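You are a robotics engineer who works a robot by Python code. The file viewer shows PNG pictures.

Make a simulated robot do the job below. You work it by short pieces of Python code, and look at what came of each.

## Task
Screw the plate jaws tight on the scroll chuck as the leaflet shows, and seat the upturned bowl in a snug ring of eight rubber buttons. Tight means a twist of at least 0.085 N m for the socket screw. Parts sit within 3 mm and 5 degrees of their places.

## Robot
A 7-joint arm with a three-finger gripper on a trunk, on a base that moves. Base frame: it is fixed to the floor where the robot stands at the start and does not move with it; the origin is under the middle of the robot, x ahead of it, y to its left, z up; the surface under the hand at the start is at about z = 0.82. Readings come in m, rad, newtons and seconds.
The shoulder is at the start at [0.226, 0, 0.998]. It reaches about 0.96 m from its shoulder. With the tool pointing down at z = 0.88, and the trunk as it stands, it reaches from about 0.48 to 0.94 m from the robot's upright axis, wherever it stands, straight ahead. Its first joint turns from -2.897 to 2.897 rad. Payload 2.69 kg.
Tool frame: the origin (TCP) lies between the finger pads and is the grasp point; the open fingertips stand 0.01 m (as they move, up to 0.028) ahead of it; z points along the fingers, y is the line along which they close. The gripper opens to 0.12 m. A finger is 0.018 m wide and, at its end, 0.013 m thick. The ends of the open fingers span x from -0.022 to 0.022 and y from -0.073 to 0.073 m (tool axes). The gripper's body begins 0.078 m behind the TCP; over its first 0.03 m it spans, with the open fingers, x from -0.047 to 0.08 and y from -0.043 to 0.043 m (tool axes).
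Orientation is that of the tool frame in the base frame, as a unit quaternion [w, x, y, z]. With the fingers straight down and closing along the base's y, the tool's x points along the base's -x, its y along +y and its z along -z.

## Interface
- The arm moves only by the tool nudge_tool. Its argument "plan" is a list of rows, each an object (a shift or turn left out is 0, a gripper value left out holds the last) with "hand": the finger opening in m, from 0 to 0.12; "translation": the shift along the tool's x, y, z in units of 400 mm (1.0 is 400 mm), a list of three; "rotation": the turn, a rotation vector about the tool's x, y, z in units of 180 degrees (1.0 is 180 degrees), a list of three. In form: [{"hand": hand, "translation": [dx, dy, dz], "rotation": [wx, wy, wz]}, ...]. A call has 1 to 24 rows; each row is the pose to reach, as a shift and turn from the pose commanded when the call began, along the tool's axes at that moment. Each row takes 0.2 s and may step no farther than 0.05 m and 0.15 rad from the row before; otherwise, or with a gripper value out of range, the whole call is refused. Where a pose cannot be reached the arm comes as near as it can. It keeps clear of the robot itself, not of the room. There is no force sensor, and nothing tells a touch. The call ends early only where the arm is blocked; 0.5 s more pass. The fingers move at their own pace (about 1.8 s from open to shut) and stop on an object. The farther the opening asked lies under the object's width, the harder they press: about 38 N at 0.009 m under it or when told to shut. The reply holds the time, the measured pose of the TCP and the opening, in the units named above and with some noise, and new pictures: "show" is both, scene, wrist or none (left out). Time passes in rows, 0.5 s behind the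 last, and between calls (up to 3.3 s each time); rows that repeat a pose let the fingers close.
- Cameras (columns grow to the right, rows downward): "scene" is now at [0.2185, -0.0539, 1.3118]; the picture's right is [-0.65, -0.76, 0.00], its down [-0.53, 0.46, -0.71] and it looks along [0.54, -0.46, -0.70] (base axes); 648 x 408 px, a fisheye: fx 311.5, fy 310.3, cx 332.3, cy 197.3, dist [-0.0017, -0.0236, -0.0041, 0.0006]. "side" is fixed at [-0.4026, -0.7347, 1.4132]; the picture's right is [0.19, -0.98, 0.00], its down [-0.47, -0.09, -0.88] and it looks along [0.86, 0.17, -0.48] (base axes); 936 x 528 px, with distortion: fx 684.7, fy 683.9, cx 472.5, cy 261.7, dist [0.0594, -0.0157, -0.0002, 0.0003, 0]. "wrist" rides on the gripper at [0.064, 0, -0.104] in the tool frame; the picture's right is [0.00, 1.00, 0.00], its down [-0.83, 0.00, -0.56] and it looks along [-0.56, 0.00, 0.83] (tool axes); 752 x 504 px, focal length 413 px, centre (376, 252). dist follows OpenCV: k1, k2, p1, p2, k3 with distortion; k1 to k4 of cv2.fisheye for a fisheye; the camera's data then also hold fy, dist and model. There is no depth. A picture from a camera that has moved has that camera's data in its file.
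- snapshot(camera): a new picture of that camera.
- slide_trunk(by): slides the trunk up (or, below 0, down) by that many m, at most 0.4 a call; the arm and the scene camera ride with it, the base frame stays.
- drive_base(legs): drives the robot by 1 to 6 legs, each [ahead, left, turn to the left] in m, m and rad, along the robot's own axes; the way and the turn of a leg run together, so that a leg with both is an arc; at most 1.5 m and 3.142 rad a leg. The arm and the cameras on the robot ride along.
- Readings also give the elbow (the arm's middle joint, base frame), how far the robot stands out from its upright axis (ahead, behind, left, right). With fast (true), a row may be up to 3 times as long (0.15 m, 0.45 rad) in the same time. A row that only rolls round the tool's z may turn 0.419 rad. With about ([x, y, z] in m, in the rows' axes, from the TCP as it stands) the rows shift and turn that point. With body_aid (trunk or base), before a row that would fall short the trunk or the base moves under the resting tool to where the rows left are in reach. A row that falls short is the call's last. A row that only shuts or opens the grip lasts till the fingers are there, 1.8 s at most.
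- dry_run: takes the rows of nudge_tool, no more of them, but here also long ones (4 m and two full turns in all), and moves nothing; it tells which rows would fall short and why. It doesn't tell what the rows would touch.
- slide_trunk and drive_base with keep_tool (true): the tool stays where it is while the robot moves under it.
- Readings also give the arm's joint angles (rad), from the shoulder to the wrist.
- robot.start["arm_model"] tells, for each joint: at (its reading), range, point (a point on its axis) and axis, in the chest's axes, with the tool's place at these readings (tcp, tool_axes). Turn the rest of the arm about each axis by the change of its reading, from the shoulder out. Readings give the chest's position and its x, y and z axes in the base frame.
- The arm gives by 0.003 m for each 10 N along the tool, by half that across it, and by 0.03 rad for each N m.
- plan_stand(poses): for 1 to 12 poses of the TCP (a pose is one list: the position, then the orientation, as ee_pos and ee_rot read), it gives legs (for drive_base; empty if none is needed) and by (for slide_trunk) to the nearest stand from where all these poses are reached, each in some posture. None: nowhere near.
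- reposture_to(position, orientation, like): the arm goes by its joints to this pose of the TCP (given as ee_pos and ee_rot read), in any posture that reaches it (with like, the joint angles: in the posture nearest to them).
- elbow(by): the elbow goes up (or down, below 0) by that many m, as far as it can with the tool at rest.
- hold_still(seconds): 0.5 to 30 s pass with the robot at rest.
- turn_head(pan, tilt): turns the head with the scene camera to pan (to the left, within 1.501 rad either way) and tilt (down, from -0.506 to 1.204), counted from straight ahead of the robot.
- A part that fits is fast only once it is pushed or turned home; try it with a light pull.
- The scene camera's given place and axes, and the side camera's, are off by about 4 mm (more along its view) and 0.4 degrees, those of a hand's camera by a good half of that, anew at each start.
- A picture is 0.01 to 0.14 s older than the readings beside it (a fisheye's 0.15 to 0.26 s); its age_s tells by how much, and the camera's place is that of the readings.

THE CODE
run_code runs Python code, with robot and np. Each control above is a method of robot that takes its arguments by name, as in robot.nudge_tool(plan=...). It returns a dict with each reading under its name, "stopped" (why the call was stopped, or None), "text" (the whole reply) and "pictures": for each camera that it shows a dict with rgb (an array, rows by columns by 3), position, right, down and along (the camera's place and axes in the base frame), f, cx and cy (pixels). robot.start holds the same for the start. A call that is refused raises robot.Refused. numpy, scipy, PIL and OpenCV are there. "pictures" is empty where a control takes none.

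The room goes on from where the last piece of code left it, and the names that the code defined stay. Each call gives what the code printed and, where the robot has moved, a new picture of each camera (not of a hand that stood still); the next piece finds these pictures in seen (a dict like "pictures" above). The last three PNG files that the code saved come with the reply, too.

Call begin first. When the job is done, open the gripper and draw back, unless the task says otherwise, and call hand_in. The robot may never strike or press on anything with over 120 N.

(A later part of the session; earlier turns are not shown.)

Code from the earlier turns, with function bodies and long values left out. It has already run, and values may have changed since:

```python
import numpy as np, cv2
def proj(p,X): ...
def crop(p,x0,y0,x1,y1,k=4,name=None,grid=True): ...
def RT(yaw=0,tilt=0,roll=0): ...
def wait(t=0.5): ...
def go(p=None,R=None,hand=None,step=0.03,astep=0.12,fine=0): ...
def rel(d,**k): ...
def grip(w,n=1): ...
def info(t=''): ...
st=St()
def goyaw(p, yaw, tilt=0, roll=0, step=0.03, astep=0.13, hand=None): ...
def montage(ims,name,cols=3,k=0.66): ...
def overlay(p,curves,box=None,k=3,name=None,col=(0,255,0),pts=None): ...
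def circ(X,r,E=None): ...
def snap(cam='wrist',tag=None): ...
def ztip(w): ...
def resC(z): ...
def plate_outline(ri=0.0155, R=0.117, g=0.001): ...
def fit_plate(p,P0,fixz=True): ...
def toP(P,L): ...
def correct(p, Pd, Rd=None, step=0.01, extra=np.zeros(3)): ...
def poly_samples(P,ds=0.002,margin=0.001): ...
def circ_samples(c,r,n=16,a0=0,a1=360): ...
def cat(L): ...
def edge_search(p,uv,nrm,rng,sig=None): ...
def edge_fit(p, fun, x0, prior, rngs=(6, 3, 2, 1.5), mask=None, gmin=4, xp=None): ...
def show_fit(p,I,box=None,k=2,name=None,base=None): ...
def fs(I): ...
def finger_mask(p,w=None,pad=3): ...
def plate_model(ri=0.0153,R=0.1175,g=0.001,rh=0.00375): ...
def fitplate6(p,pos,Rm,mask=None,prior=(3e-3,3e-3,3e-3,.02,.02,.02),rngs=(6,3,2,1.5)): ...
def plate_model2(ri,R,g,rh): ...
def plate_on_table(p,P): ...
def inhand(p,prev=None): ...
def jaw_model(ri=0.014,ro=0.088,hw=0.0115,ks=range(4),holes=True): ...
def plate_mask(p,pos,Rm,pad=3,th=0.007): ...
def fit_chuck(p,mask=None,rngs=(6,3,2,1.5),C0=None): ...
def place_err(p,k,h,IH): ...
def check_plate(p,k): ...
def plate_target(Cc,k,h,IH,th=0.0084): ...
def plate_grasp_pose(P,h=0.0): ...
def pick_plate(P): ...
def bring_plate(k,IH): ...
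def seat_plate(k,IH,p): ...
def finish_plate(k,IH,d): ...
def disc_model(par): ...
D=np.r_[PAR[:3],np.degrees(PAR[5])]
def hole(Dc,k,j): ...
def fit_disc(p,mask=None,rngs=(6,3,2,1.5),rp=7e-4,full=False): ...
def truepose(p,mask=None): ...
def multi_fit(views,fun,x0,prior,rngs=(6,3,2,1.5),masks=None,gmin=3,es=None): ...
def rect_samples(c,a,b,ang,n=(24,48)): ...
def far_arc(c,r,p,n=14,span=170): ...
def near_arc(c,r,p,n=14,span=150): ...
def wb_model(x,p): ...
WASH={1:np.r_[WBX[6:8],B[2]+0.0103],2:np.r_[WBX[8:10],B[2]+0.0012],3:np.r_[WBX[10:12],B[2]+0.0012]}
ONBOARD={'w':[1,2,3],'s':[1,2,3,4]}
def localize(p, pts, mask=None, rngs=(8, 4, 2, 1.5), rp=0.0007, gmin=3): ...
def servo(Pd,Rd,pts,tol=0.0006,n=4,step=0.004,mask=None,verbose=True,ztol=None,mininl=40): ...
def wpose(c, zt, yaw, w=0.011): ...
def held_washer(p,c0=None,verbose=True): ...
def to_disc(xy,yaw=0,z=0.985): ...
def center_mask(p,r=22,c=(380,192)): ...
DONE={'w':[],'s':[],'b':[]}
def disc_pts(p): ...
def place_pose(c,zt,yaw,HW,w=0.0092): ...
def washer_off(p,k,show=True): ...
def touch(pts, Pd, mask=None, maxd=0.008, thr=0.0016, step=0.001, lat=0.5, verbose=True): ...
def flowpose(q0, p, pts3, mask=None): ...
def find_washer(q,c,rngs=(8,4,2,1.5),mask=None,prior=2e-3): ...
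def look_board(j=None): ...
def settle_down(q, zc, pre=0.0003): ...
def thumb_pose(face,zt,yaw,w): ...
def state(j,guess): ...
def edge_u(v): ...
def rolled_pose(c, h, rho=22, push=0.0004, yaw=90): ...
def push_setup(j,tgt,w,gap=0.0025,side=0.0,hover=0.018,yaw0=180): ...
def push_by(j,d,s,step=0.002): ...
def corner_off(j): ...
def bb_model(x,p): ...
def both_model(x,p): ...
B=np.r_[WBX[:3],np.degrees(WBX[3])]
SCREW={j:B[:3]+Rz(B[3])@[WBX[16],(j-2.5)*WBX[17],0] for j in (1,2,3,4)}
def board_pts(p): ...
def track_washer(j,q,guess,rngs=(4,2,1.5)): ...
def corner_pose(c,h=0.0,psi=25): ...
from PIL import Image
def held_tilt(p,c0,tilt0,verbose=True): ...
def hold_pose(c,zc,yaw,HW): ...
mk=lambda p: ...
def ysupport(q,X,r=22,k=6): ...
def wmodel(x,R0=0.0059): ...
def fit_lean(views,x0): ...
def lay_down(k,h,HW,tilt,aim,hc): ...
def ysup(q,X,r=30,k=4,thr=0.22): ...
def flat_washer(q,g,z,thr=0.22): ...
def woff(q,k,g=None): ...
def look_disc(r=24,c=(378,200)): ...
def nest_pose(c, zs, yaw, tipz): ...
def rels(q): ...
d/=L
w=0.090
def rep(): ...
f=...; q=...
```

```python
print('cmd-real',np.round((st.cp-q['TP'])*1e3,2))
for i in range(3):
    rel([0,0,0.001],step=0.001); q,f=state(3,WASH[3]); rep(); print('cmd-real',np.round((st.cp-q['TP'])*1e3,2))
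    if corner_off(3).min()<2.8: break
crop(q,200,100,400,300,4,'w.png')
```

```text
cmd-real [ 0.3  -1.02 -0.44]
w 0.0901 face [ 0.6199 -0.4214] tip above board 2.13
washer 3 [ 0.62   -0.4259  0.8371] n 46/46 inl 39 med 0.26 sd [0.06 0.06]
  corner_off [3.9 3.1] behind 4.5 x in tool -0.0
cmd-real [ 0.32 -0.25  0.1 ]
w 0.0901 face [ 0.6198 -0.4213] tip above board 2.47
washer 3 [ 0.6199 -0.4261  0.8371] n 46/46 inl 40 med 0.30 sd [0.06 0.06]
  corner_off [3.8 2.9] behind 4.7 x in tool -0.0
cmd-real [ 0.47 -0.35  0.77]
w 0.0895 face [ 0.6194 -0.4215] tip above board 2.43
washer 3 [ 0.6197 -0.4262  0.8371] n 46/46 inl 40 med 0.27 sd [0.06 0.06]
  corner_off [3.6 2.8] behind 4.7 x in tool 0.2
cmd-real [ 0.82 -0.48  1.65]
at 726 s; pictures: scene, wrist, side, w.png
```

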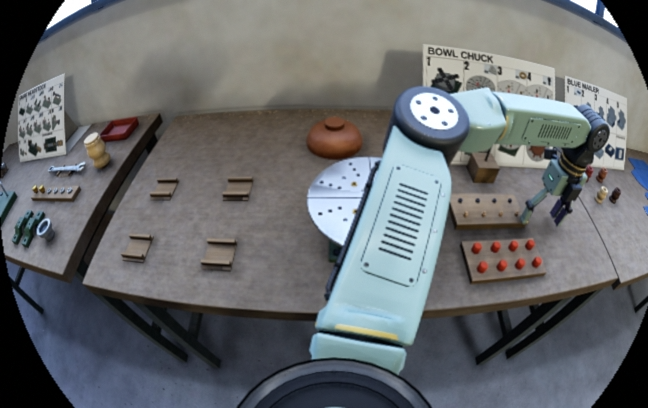

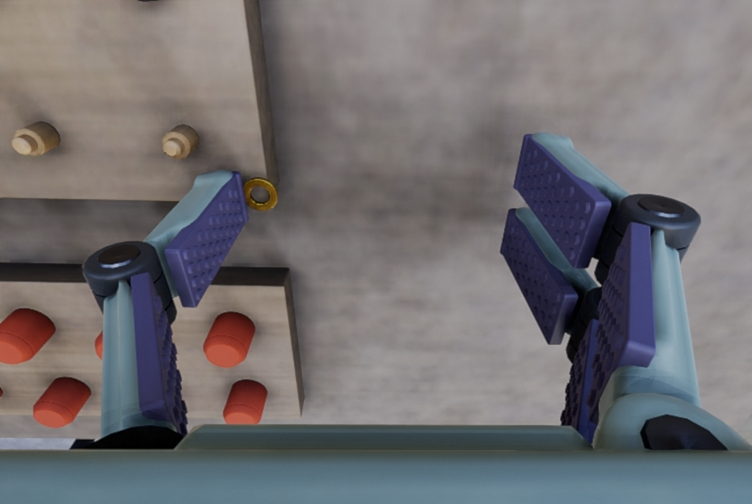

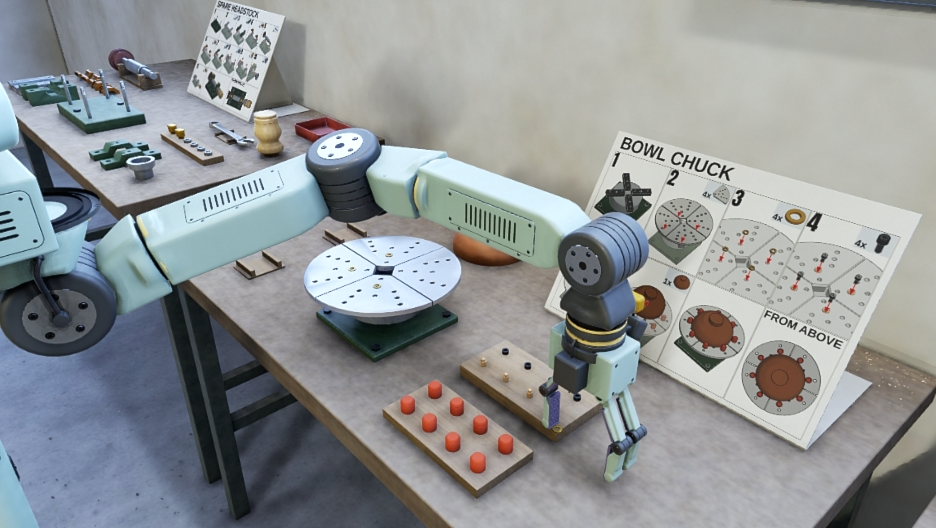

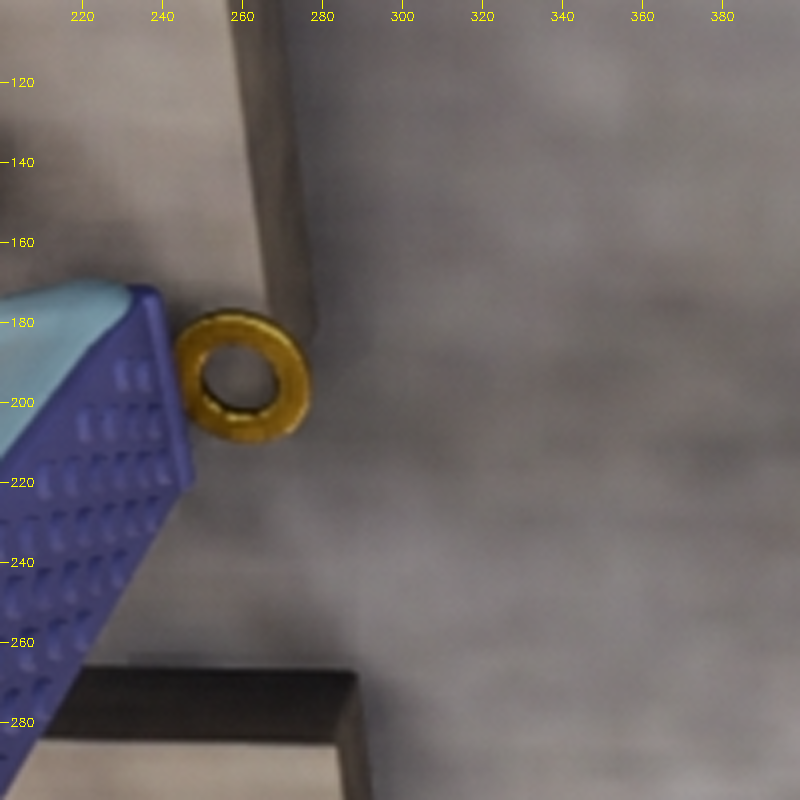

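```python
rel([0,0.001,0.001],step=0.001); rel([0,0.002,0.004],step=0.002); rel([0,0,0.030],step=0.008)
q=look_board(); track_washer(3,q,WASH[3]); print(corner_off(3))
grip(0.019)
PSI=33
Pd,Rd=corner_pose(WASH[3],0.03,PSI); goyaw(Pd,225,-PSI,0,step=0.01,astep=0.1)
Pd,Rd=corner_pose(WASH[3],0.009,PSI); go(Pd,Rd,step=0.005)
q,e=servo(Pd,Rd,board_pts,tol=0.0007,ztol=0.001,n=3); track_washer(3,q,WASH[3]); print(corner_off(3)); info()
crop(q,290,100,480,350,4,'w.png')
```

```text
washer 3 [ 0.6196 -0.4262  0.8371] n 52/52 inl 48 med 0.21 sd [0.06 0.07]
[3.5856 2.7885]
  servo need [1.04 0.66 0.18] [-0.13  0.08 -0.15] inl 161 / 163 e [-0.7 -0.1 -0.3]
  servo need [ 1.09 -0.4  -0.01] [ 0.01  0.12 -0.16] inl 163 / 163 e [ 1.1  0.3 -0.1]
  servo need [-0.92 -0.4  -0.95] [-0.05  0.12 -0.15] inl 160 / 164 e [ 0.2  0.2 -0.4]
  servo need [0.07 0.6  1.05] [-0.04  0.13 -0.15] inl 161 / 161 e [-0.4 -0.3 -0.5]
washer 3 [ 0.62   -0.4262  0.8371] n 52/52 inl 50 med 0.33 sd [0.06 0.06]
[3.9226 2.7659]
 p [ 0.6149 -0.432   0.8701] err(mm) [0.09 0.42 0.68] yaw -134.97 z [ 0.3857  0.3864 -0.8378] rerr [ 0.07 -0.06  0.03] w 0.0191 q [ 0.428  1.96   1.894  1.34   1.482  1.813 -2.426]
at 739 s; pictures: scene, wrist, side, w.png
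```

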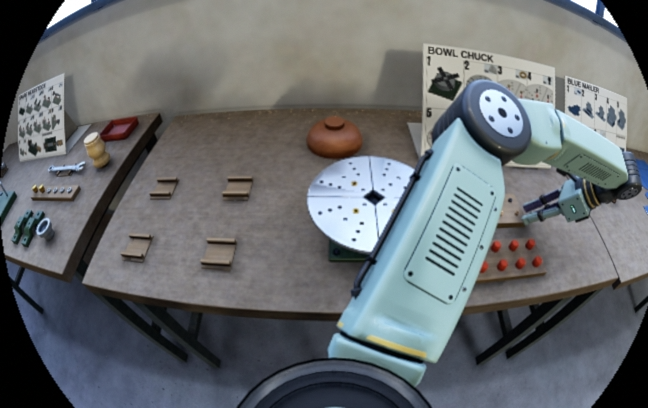

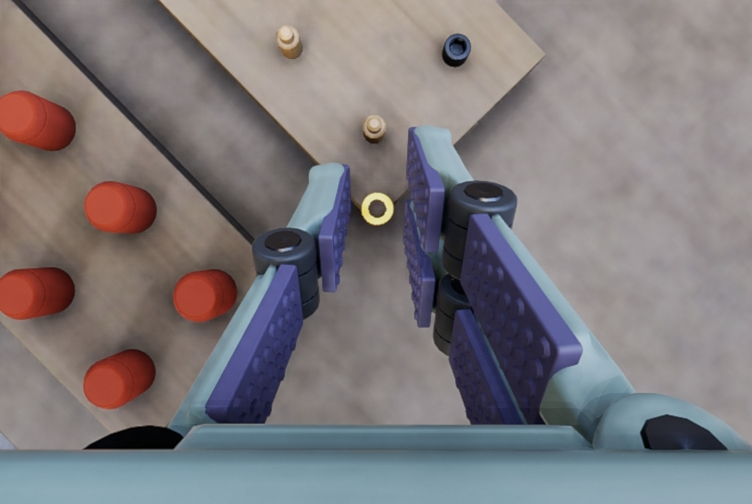

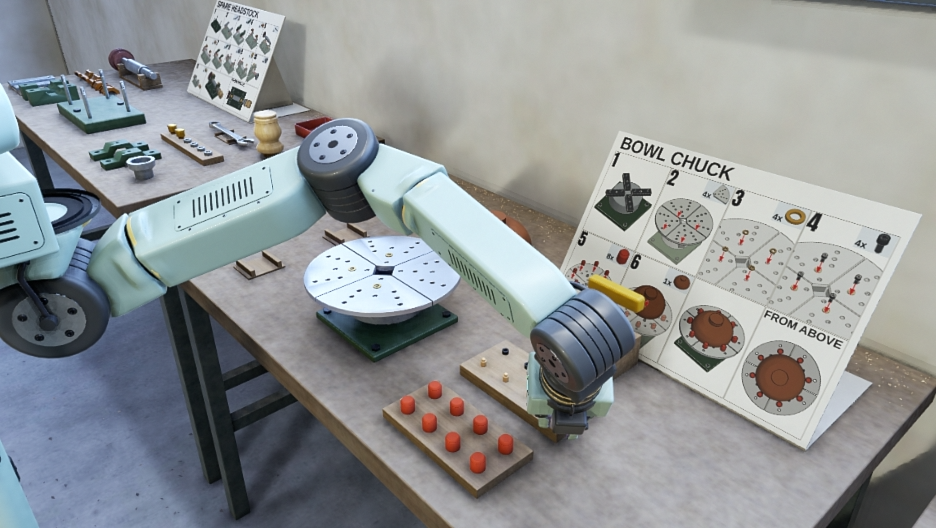

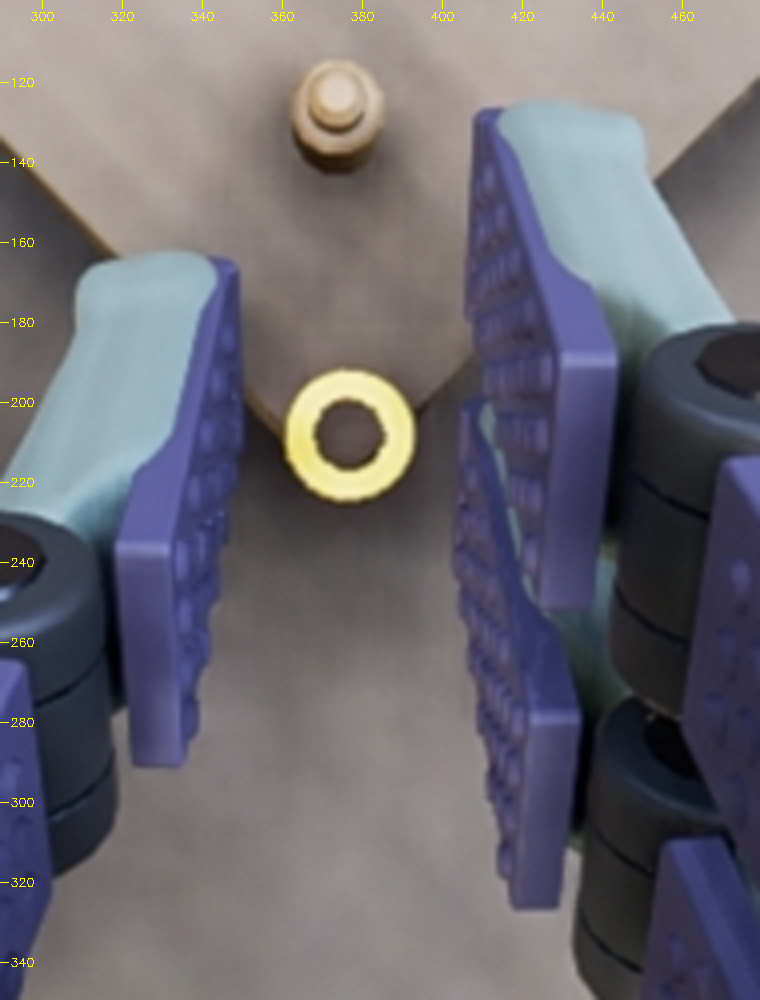

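```python
def corner_pose2(c,h,psi,yaw):
    R=RT(yaw,-psi); return np.array([c[0],c[1],B[2]+0.0008+h])-R@[-0.0062,0.0,0.02535],R
Pd,Rd=corner_pose2(WASH[3],0.005,PSI,231); goyaw(Pd+(st.cp-q['TP'])*0.5,231,-PSI,0,step=0.003,astep=0.05)
q,e=servo(Pd,Rd,board_pts,tol=0.0007,ztol=0.0012,n=2)
Pd,Rd=corner_pose2(WASH[3],0.0,PSI,231)
for i in range(6):
    dd=Pd-q['TP']; c=q['TR'].T@(WASH[3]-[0,0,0.0005]-q['TP']); print('washer in tool',np.round(c*1e3,2),np.round(dd*1e3,2))
    if c[2]<0.0260 and abs(c[1])<0.0007 and -0.0072<c[0]<-0.0055: break
    rel(np.r_[np.where(abs(dd[:2])>0.0004,dd[:2]*0.7,0),np.clip(dd[2]*0.8,-0.002,0.001)],step=0.001); q=look_board()
track_washer(3,q,WASH[3]); crop(q,290,100,480,350,4,'w.png')
```

```text
servo need [-0.26 -0.95 -0.22] [-0.1   0.13  0.06] inl 170 / 171 e [-0.4  0.3  0.1]
  servo need [0.7  0.08 0.86] [-0.14  0.11  0.04] inl 168 / 169 e [-1.1  0.  -0.7]
  servo need [ 0.69  1.07 -0.22] [-0.11  0.11  0.06] inl 167 / 168 e [-0.1  1.4 -1.1]
washer in tool [-8.06 -0.15 30.39] [ 0.69  1.07 -5.22]
washer in tool [-8.4  -1.77 28.44] [-1.4   1.04 -3.77]
washer in tool [-7.29 -0.04 26.49] [-0.18 -0.12 -1.52]
washer in tool [-6.8   0.03 25.72] [-0.1  -0.21 -0.61]
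washer 3 [ 0.62   -0.4262  0.8371] n 52/52 inl 50 med 0.35 sd [0.06 0.06]
at 747 s; pictures: scene, wrist, side, w.png
```

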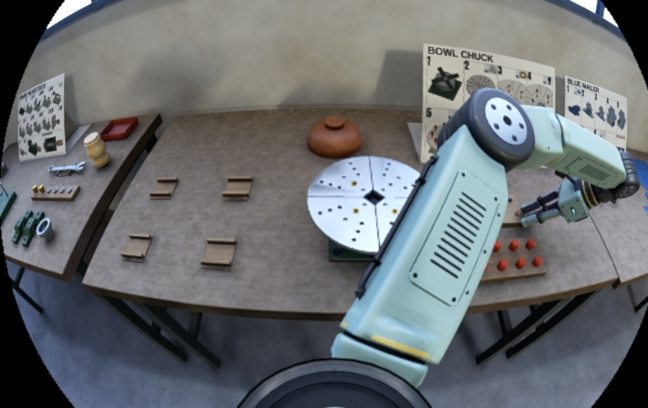

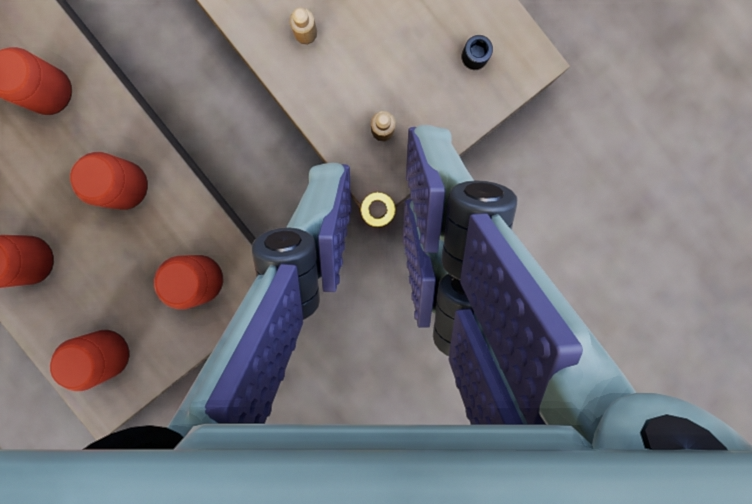

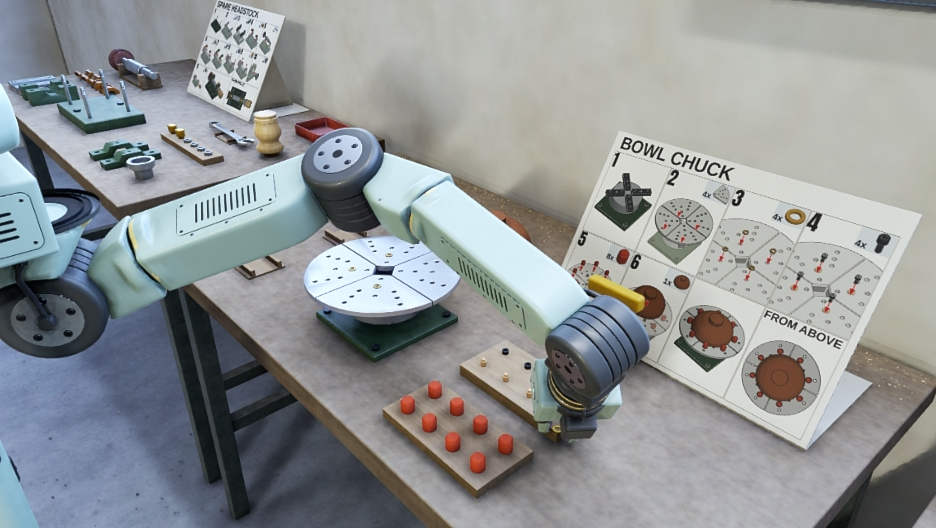

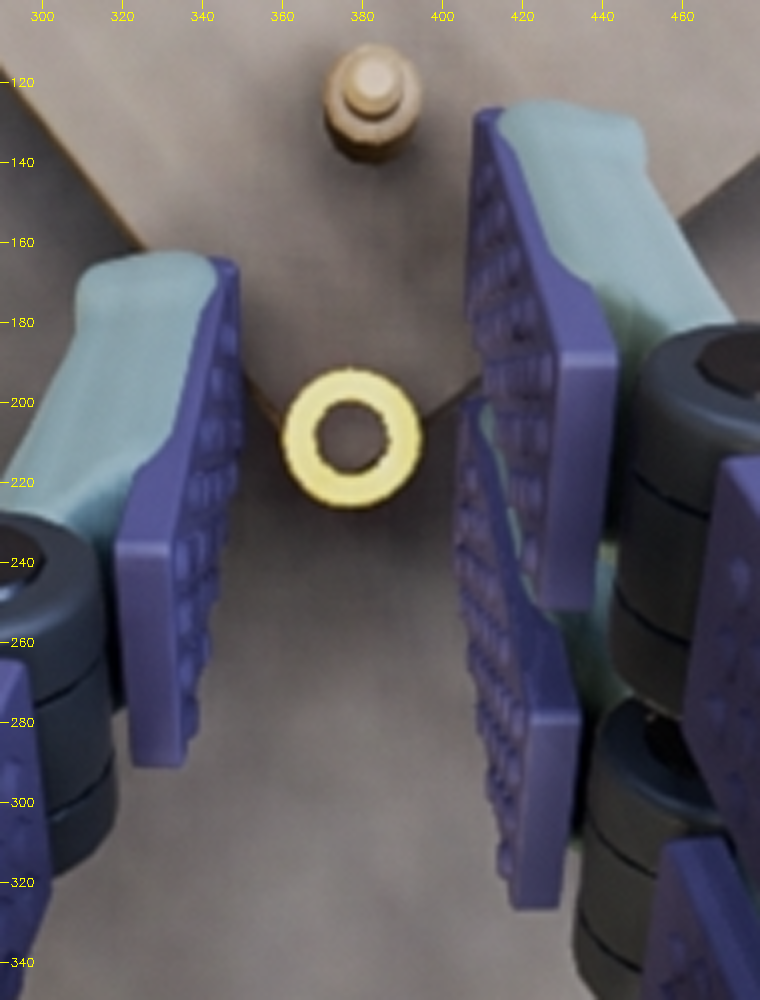

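```python
ims=[]
for w in [0.0155,0.0123,0.009]:
    grip(w); wait(); p=snap(); q=localize(p,board_pts); print(w,st.w,np.round(q['TR'].T@(WASH[3]-[0,0,0.0005]-q['TP'])*1e3,2)); ims.append(crop(p,330,150,430,260,5,None,False))
for i in range(3):
    rel([0,0,0.001]); wait(); p=snap(); q=localize(p,board_pts); ims.append(crop(p,330,150,430,260,5,None,False))
    print(st.w,np.round(q['TR'].T@(WASH[3]-[0,0,0.0005]-q['TP'])*1e3,2))
x,I=held_tilt(p,[-0.0062,0,0.0262],-PSI)
montage(ims,'m.png',3,0.8)
```

```text
0.0155 0.0163 [-6.59 -0.18 26.02]
0.0123 0.0155 [-6.39 -0.18 26.44]
0.009 0.0113 [-6.57  0.45 27.55]
0.0113 [-6.57  0.44 27.56]
0.0113 [-7.89  0.25 27.47]
0.0113 [-7.89  0.25 27.47]
washer in hand [-4.97 -0.05 26.17] tilt [  0.  -32.2] n 44/44 inl 44 med 0.19 sd [ 0.2   0.06  0.37 48.91 46.9 ] w 0.0113
at 753 s; pictures: scene, wrist, side, m.png
```

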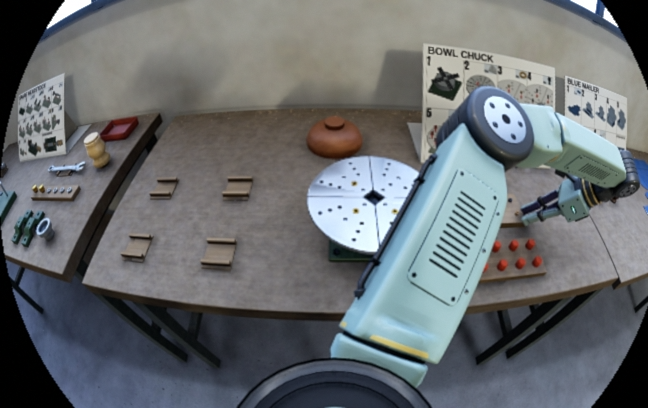

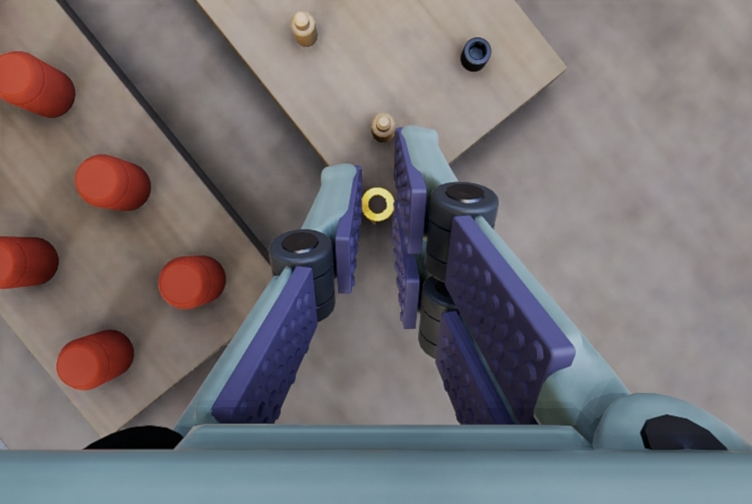

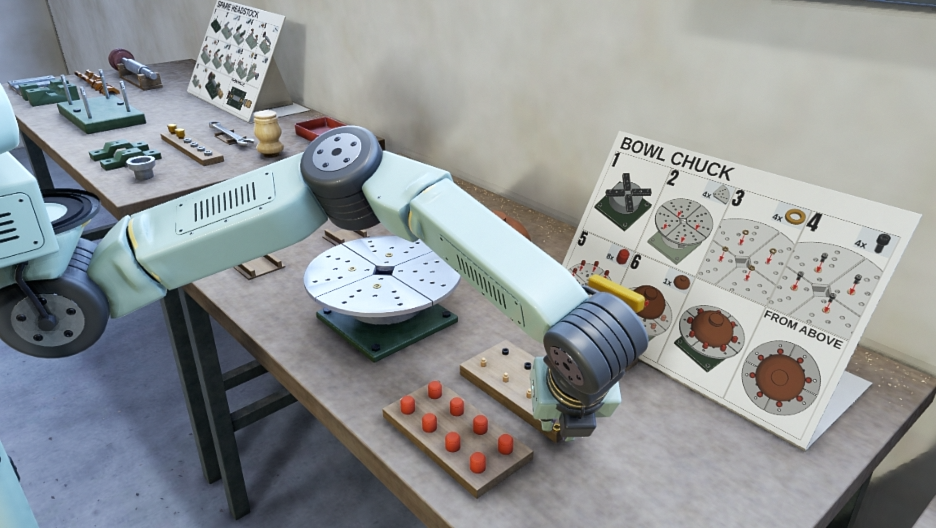

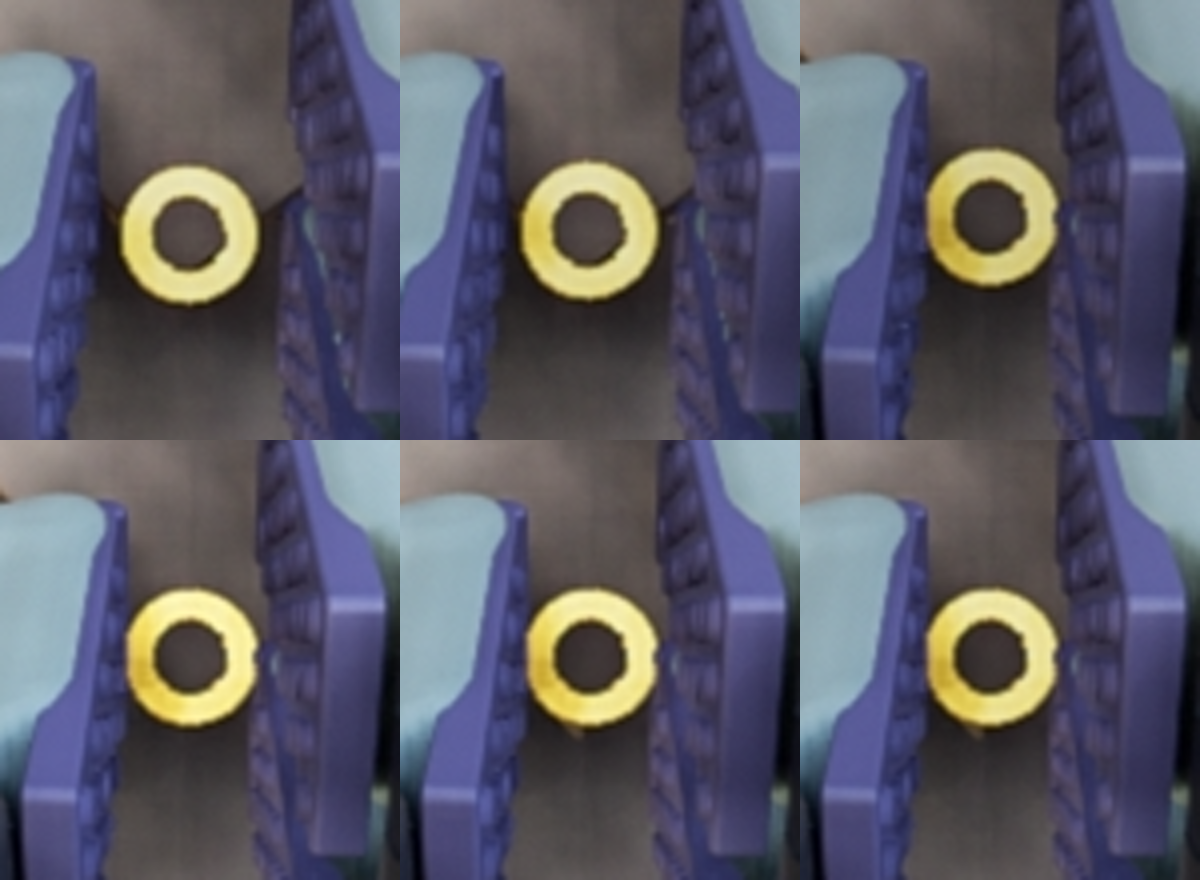

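```python
HW=np.array([-0.005,0,0.0262])
rel([0,0,0.026],step=0.004); rel([0.02,0.025,0.0],step=0.006); wait(1.5); p=snap(); x,I=held_tilt(p,HW,-PSI)
assert I['inl']>35 and st.w>0.0105
h=hole(D,3,1)
rel([0,0,0.075],step=0.012)
goyaw(np.array([0.64,-0.33,0.975]),180,0,0,step=0.015,astep=0.08)
Pd,Rd=hold_pose(h,D[2]+0.040,180,HW); goyaw(Pd,180,0,0,step=0.02)
Pd,Rd=hold_pose(h+[0.0013,0,0],D[2]+0.012,180,HW); go(Pd,Rd,step=0.008)
q,d=servo(Pd,Rd,disc_pts,tol=0.0007,ztol=0.001,mask=mk,n=2)
Pd,Rd=hold_pose(h+[0.0013,0,0],D[2]+0.0068,180,HW); rel(Pd-q['TP'],step=0.003)
q=look_disc(); x,I=held_tilt(q,HW,-PSI)
print('washer - hole',np.round((q['TP']+q['TR']@x[:3]-h)*1e3,2))
overlay(q,[circ(h,0.0033)],(300,130,460,290),5,'w.png')
```

```text
washer in hand [-5.01 -0.07 26.26] tilt [ -0.  -33.5] n 44/44 inl 43 med 0.12 sd [ 0.19  0.06  0.37 48.03 44.83] w 0.0113
  servo need [0.52 0.67 0.9 ] [-0.17  0.07 -0.05] inl 262 / 410 e [-0.1 -0.8 -1. ]
washer in hand [-5.18 -0.05 26.26] tilt [ -0.1 -33.6] n 44/44 inl 41 med 0.19 sd [ 0.2   0.06  0.37 48.55 45.36] w 0.0113
washer - hole [ 1.18 -0.46  7.27]
at 769 s; pictures: scene, wrist, side, w.png
```

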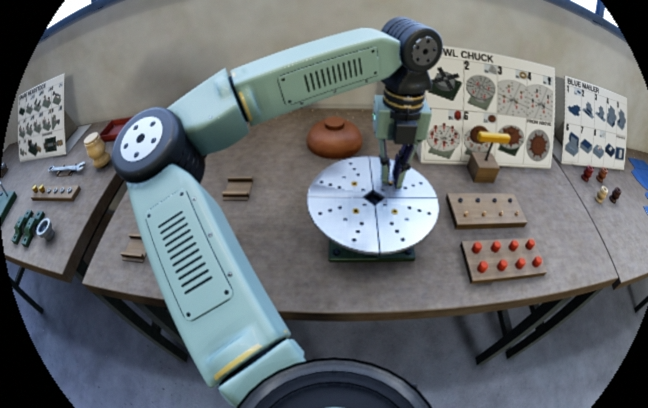

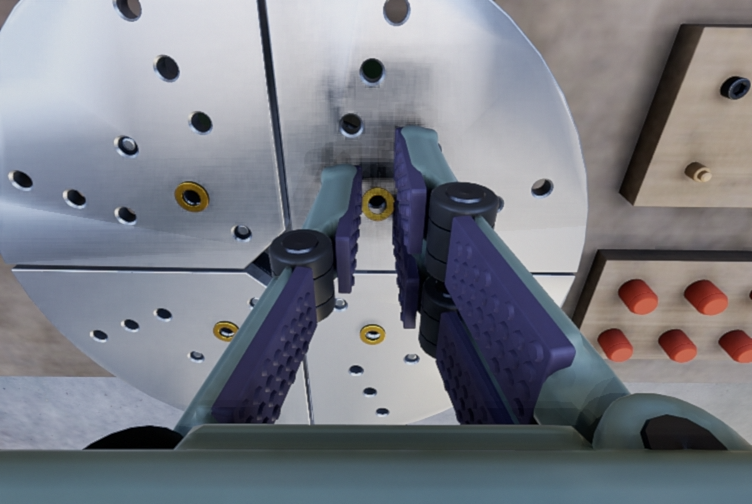

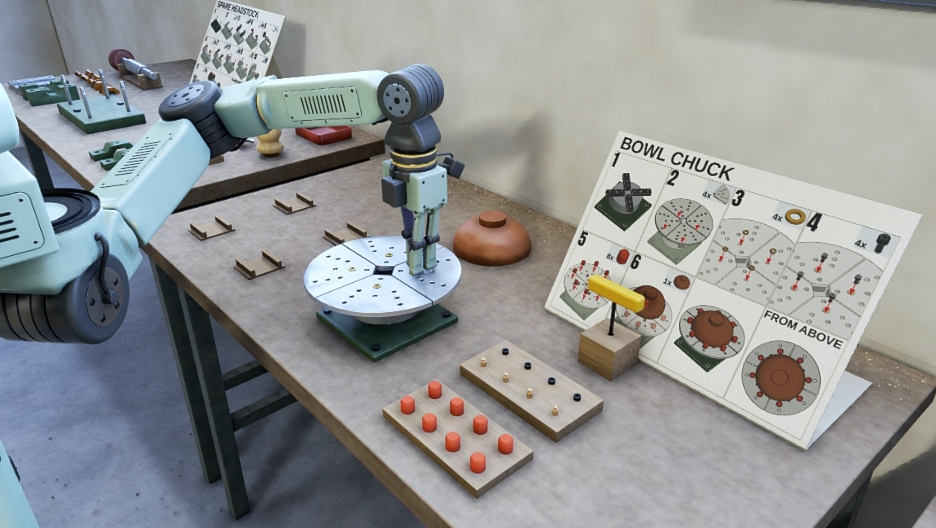

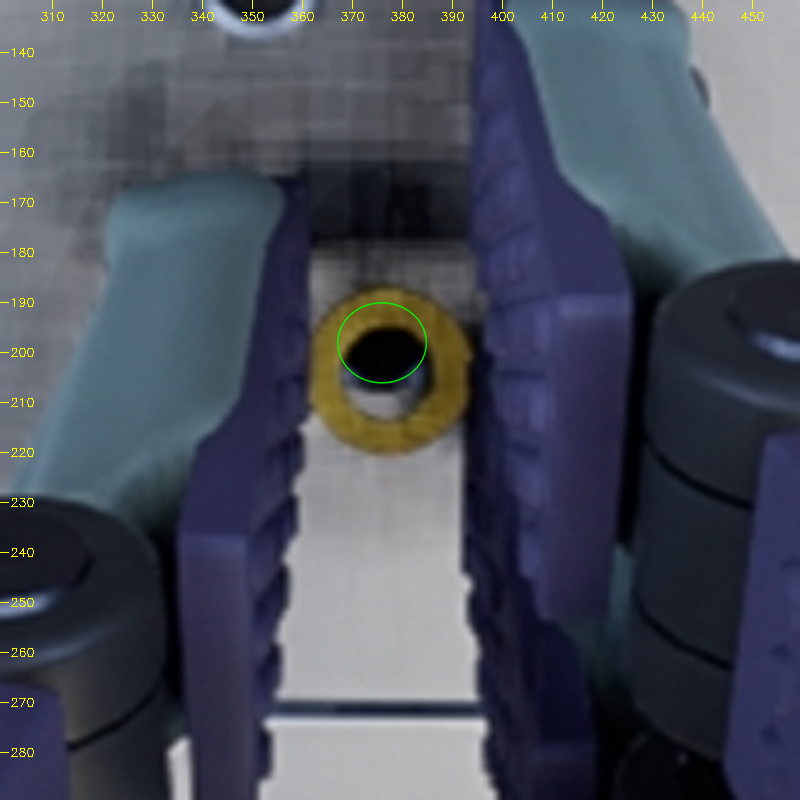

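```python
HW=np.array([-0.0051,0,0.0262]); aim=np.array([1.3,0]); ok=False
rel([0,0.0002,-0.002],step=0.001)
for it in range(5):
    q=look_disc(); x,I=held_tilt(q,HW,-PSI); e=(q['TP']+q['TR']@x[:3]-h)*1e3; print('washer - hole',np.round(e,2))
    if I['inl']<30: break
    if e[2]<5.5 and abs(e[:2]-aim).max()<0.75: ok=True; break
    dxy=np.where(abs(aim-e[:2])>0.5,(aim-e[:2])*0.6,0); rel(np.r_[dxy,np.clip((5.0-e[2])*0.8,-1,0.6)]*1e-3,step=0.001)
if ok:
    grip(0.0138); wait(); rel([0,0,0.012],step=0.003); q=look_disc(); c=woff(q,3); DONE['w']=[0,1,2,3]; woff(q,0)
overlay(q,[circ(h,0.0033)],(300,130,460,290),5,'w.png')
```

```text
washer in hand [-5.13 -0.06 26.24] tilt [  0.1 -33. ] n 44/44 inl 41 med 0.19 sd [ 0.2   0.06  0.37 48.64 46.04] w 0.0113
washer - hole [ 1.76 -0.43  6.3 ]
washer in hand [-5.17 -0.06 26.23] tilt [ -0. -33.] n 44/44 inl 41 med 0.15 sd [ 0.2   0.06  0.37 48.68 46.06] w 0.0113
washer - hole [ 1.67 -0.5   5.53]
washer in hand [-5.21 -0.09 26.25] tilt [ -0. -33.] n 44/44 inl 43 med 0.13 sd [ 0.2   0.06  0.37 48.53 45.59] w 0.0113
washer - hole [ 1.5  -0.45  5.24]
plate 3 washer off [ 0.11 -0.48] r 5.70 res 0.12
plate 0 washer off [-0.12  0.25] r 5.69 res 0.07
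at 776 s; pictures: scene, wrist, side, w.png
```

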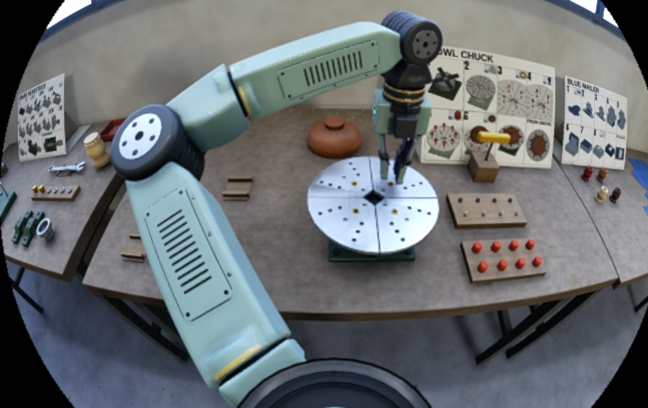

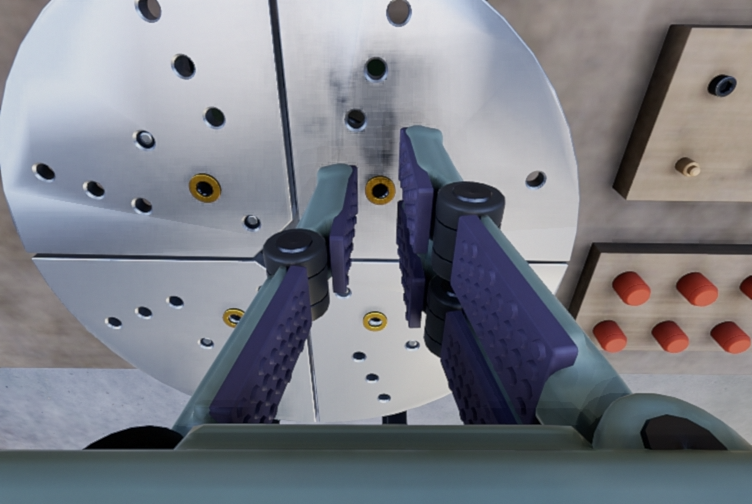

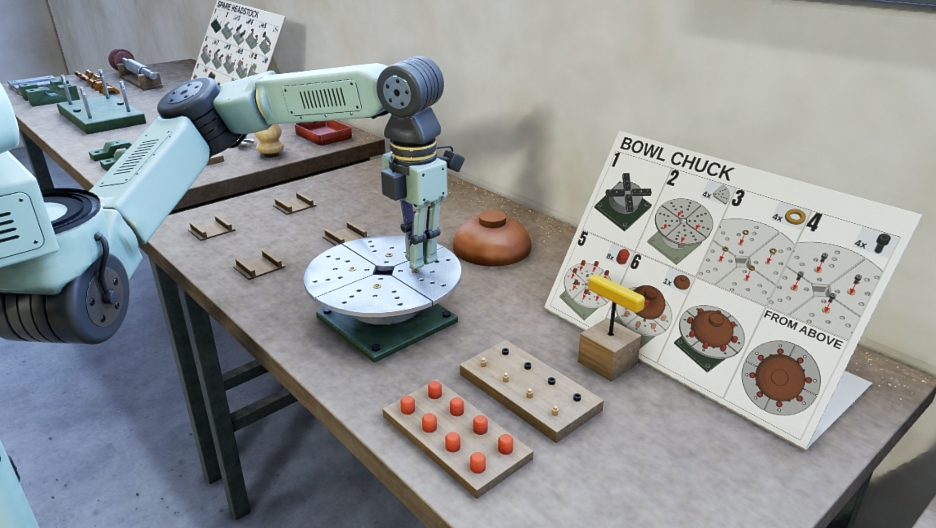

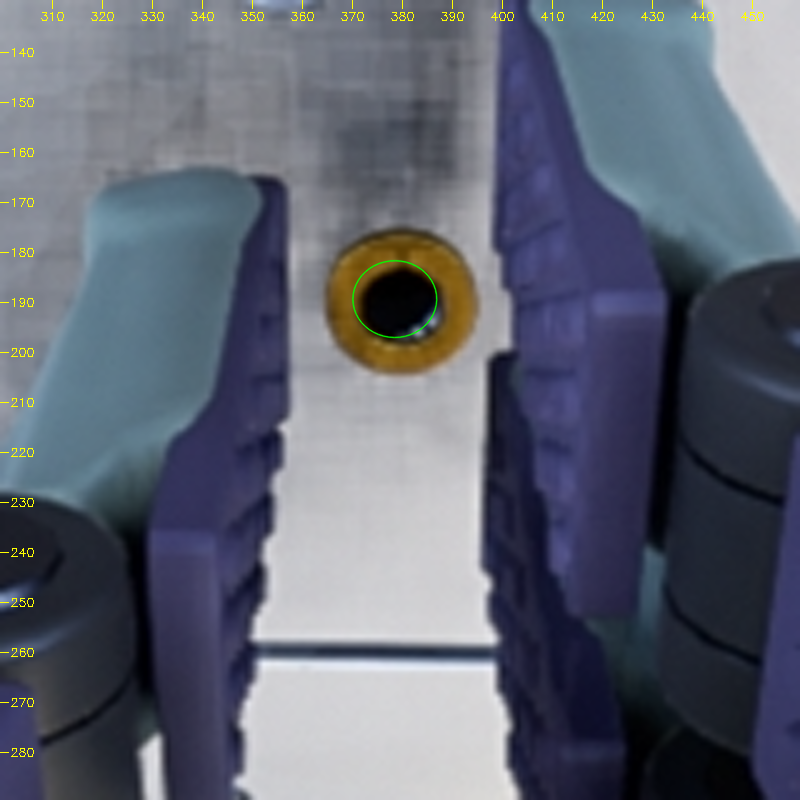

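```python
rel([0,0,0.04],step=0.012)
c=np.array(SCREW[4]); goyaw(np.array([c[0],c[1],0.985]),180,0,0,step=0.03,hand=0.018)
Pd,Rd=nest_pose(c,B[2],180,0.045); go(Pd,Rd,step=0.015)
q,e=servo(Pd,Rd,board_pts,tol=0.0008,ztol=0.002,n=2)
ims=[]
for j in [4,3,2]:
    u=proj(q,np.array(SCREW[j])+[0,0,0.003]).astype(int)
    ims.append(overlay(q,[circ(np.array(SCREW[j]),0.005),circ(np.array(SCREW[j])+[0,0,0.006],0.005)],(u[0]-25,u[1]-25,u[0]+25,u[1]+25),10))
montage(ims,'m.png',3,1.0)
u=proj(q,c+[0,0,0.003]).astype(int); im=q['rgb'][u[1]-25:u[1]+25,u[0]-25:u[0]+25].astype(float); Image.fromarray((np.clip(im/110,0,1)**0.8*255).astype(np.uint8)).resize((700,700),Image.BICUBIC).save('w.png')
```

```text
servo need [ 1.1  -1.11  1.38] [-0.18  0.01  0.02] inl 202 / 204 e [-0.1 -0.1 -0. ]
  servo need [-0.45  0.26 -0.06] [-0.05  0.03  0.02] inl 195 / 204 e [0.2 0.6 0.4]
at 782 s; pictures: scene, wrist, side, m.png, w.png
```

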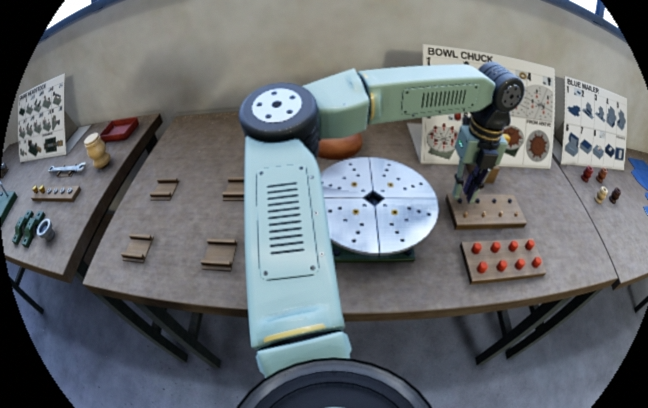

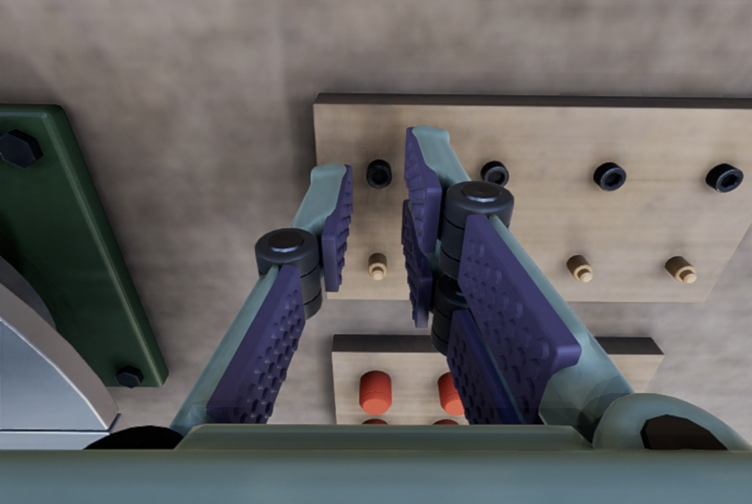

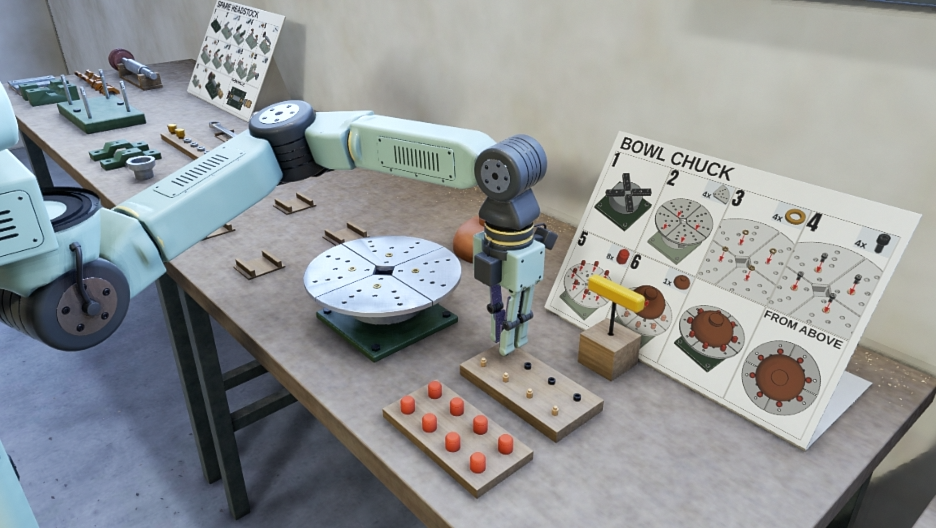

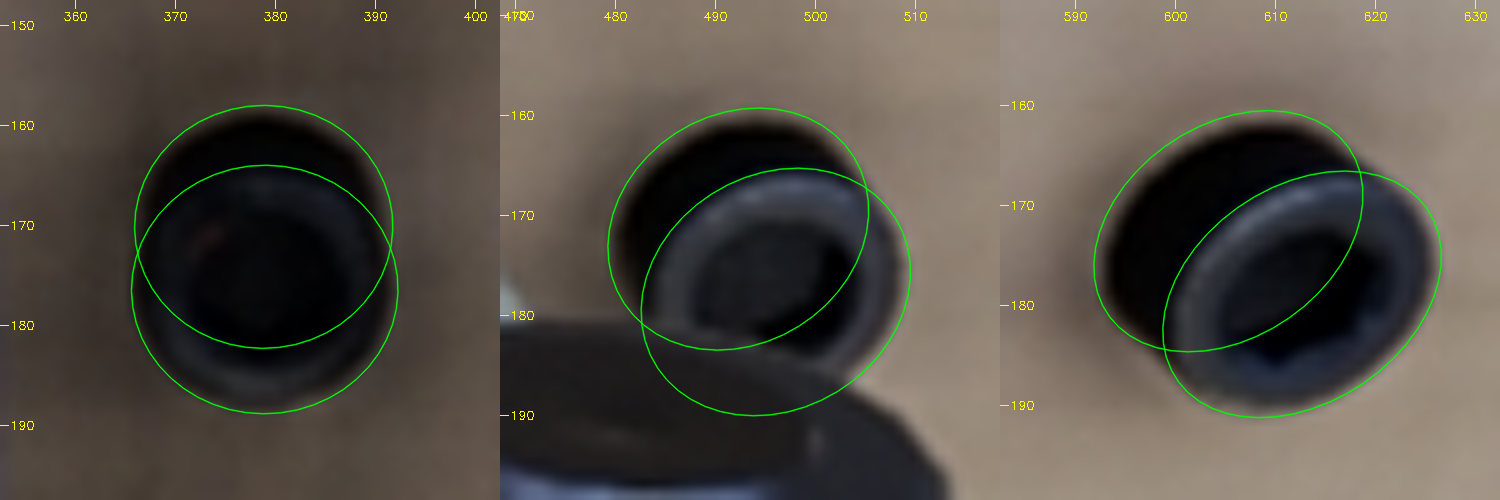

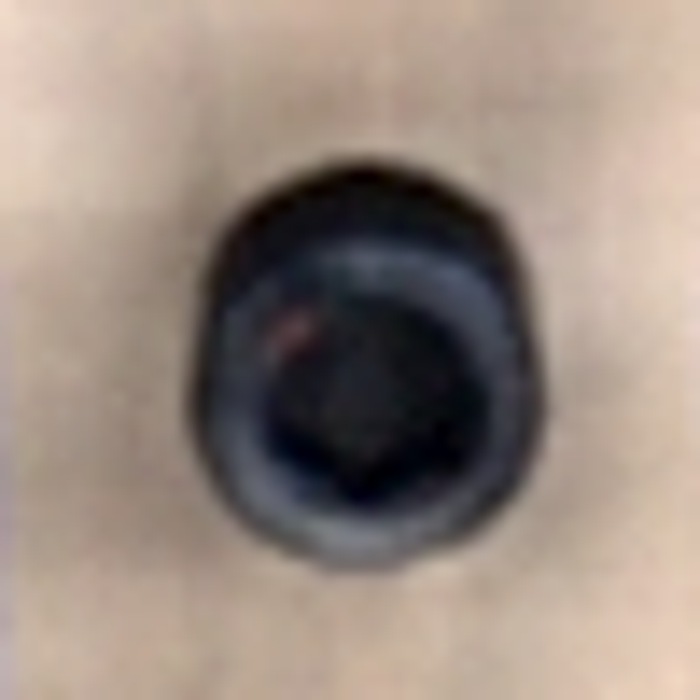

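```python
def fine(Pd,look,tol=0.0006,ztol=0.0005,n=5,zstep=0.003):
    for it in range(n+1):
        q=look(); d=np.array(Pd)-q['TP']; print('  need',np.round(d*1e3,2))
        if (abs(d[:2]).max()<tol and abs(d[2])<ztol) or it==n: return q,d
        g=np.where(abs(d)>0.0015,1.0,0.7); m=np.where(abs(d)>np.array([tol,tol,ztol])*0.7,d*g,0); m[2]=max(m[2],-zstep); rel(m,step=0.002)
ONBOARD['s']=[1,2,3]
grip(0.0135)
Pd,Rd=nest_pose(c,B[2],180,0.0375); rel(Pd-q['TP'],step=0.003); q,d=fine(Pd,look_board,ztol=0.001,n=3)
Pd,Rd=nest_pose(c,B[2],180,0.0293); rel([0,0,d[2]-0.0065],step=0.003); q,d=fine(Pd,look_board,tol=0.0008,ztol=0.0006,n=3)
ims=[crop(q,330,140,430,250,5,None,False)]
grip(0.004); q=look_board(); print(st.w,np.round(q['TR'].T@(c-q['TP'])*1e3,2)); ims.append(crop(q,330,140,430,250,5,None,False))
rel([0,0,0.004],step=0.001); q=look_board(); print(st.w,np.round(q['TR'].T@(c-q['TP'])*1e3,2)); ims.append(crop(q,330,140,430,250,5,None,False))
montage(ims,'m.png',3,1.0)
```

```text
need [-0.46  0.26 -1.35]
  need [-0.49  0.31  0.02]
  need [ 0.38  0.8  -1.76]
  need [-0.67  0.94  0.03]
  need [-0.62 -0.18  0.01]
0.0062 [-0.24  1.18 30.2 ]
0.0056 [ 0.64  1.61 32.56]
at 792 s; pictures: scene, wrist, side, m.png
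```

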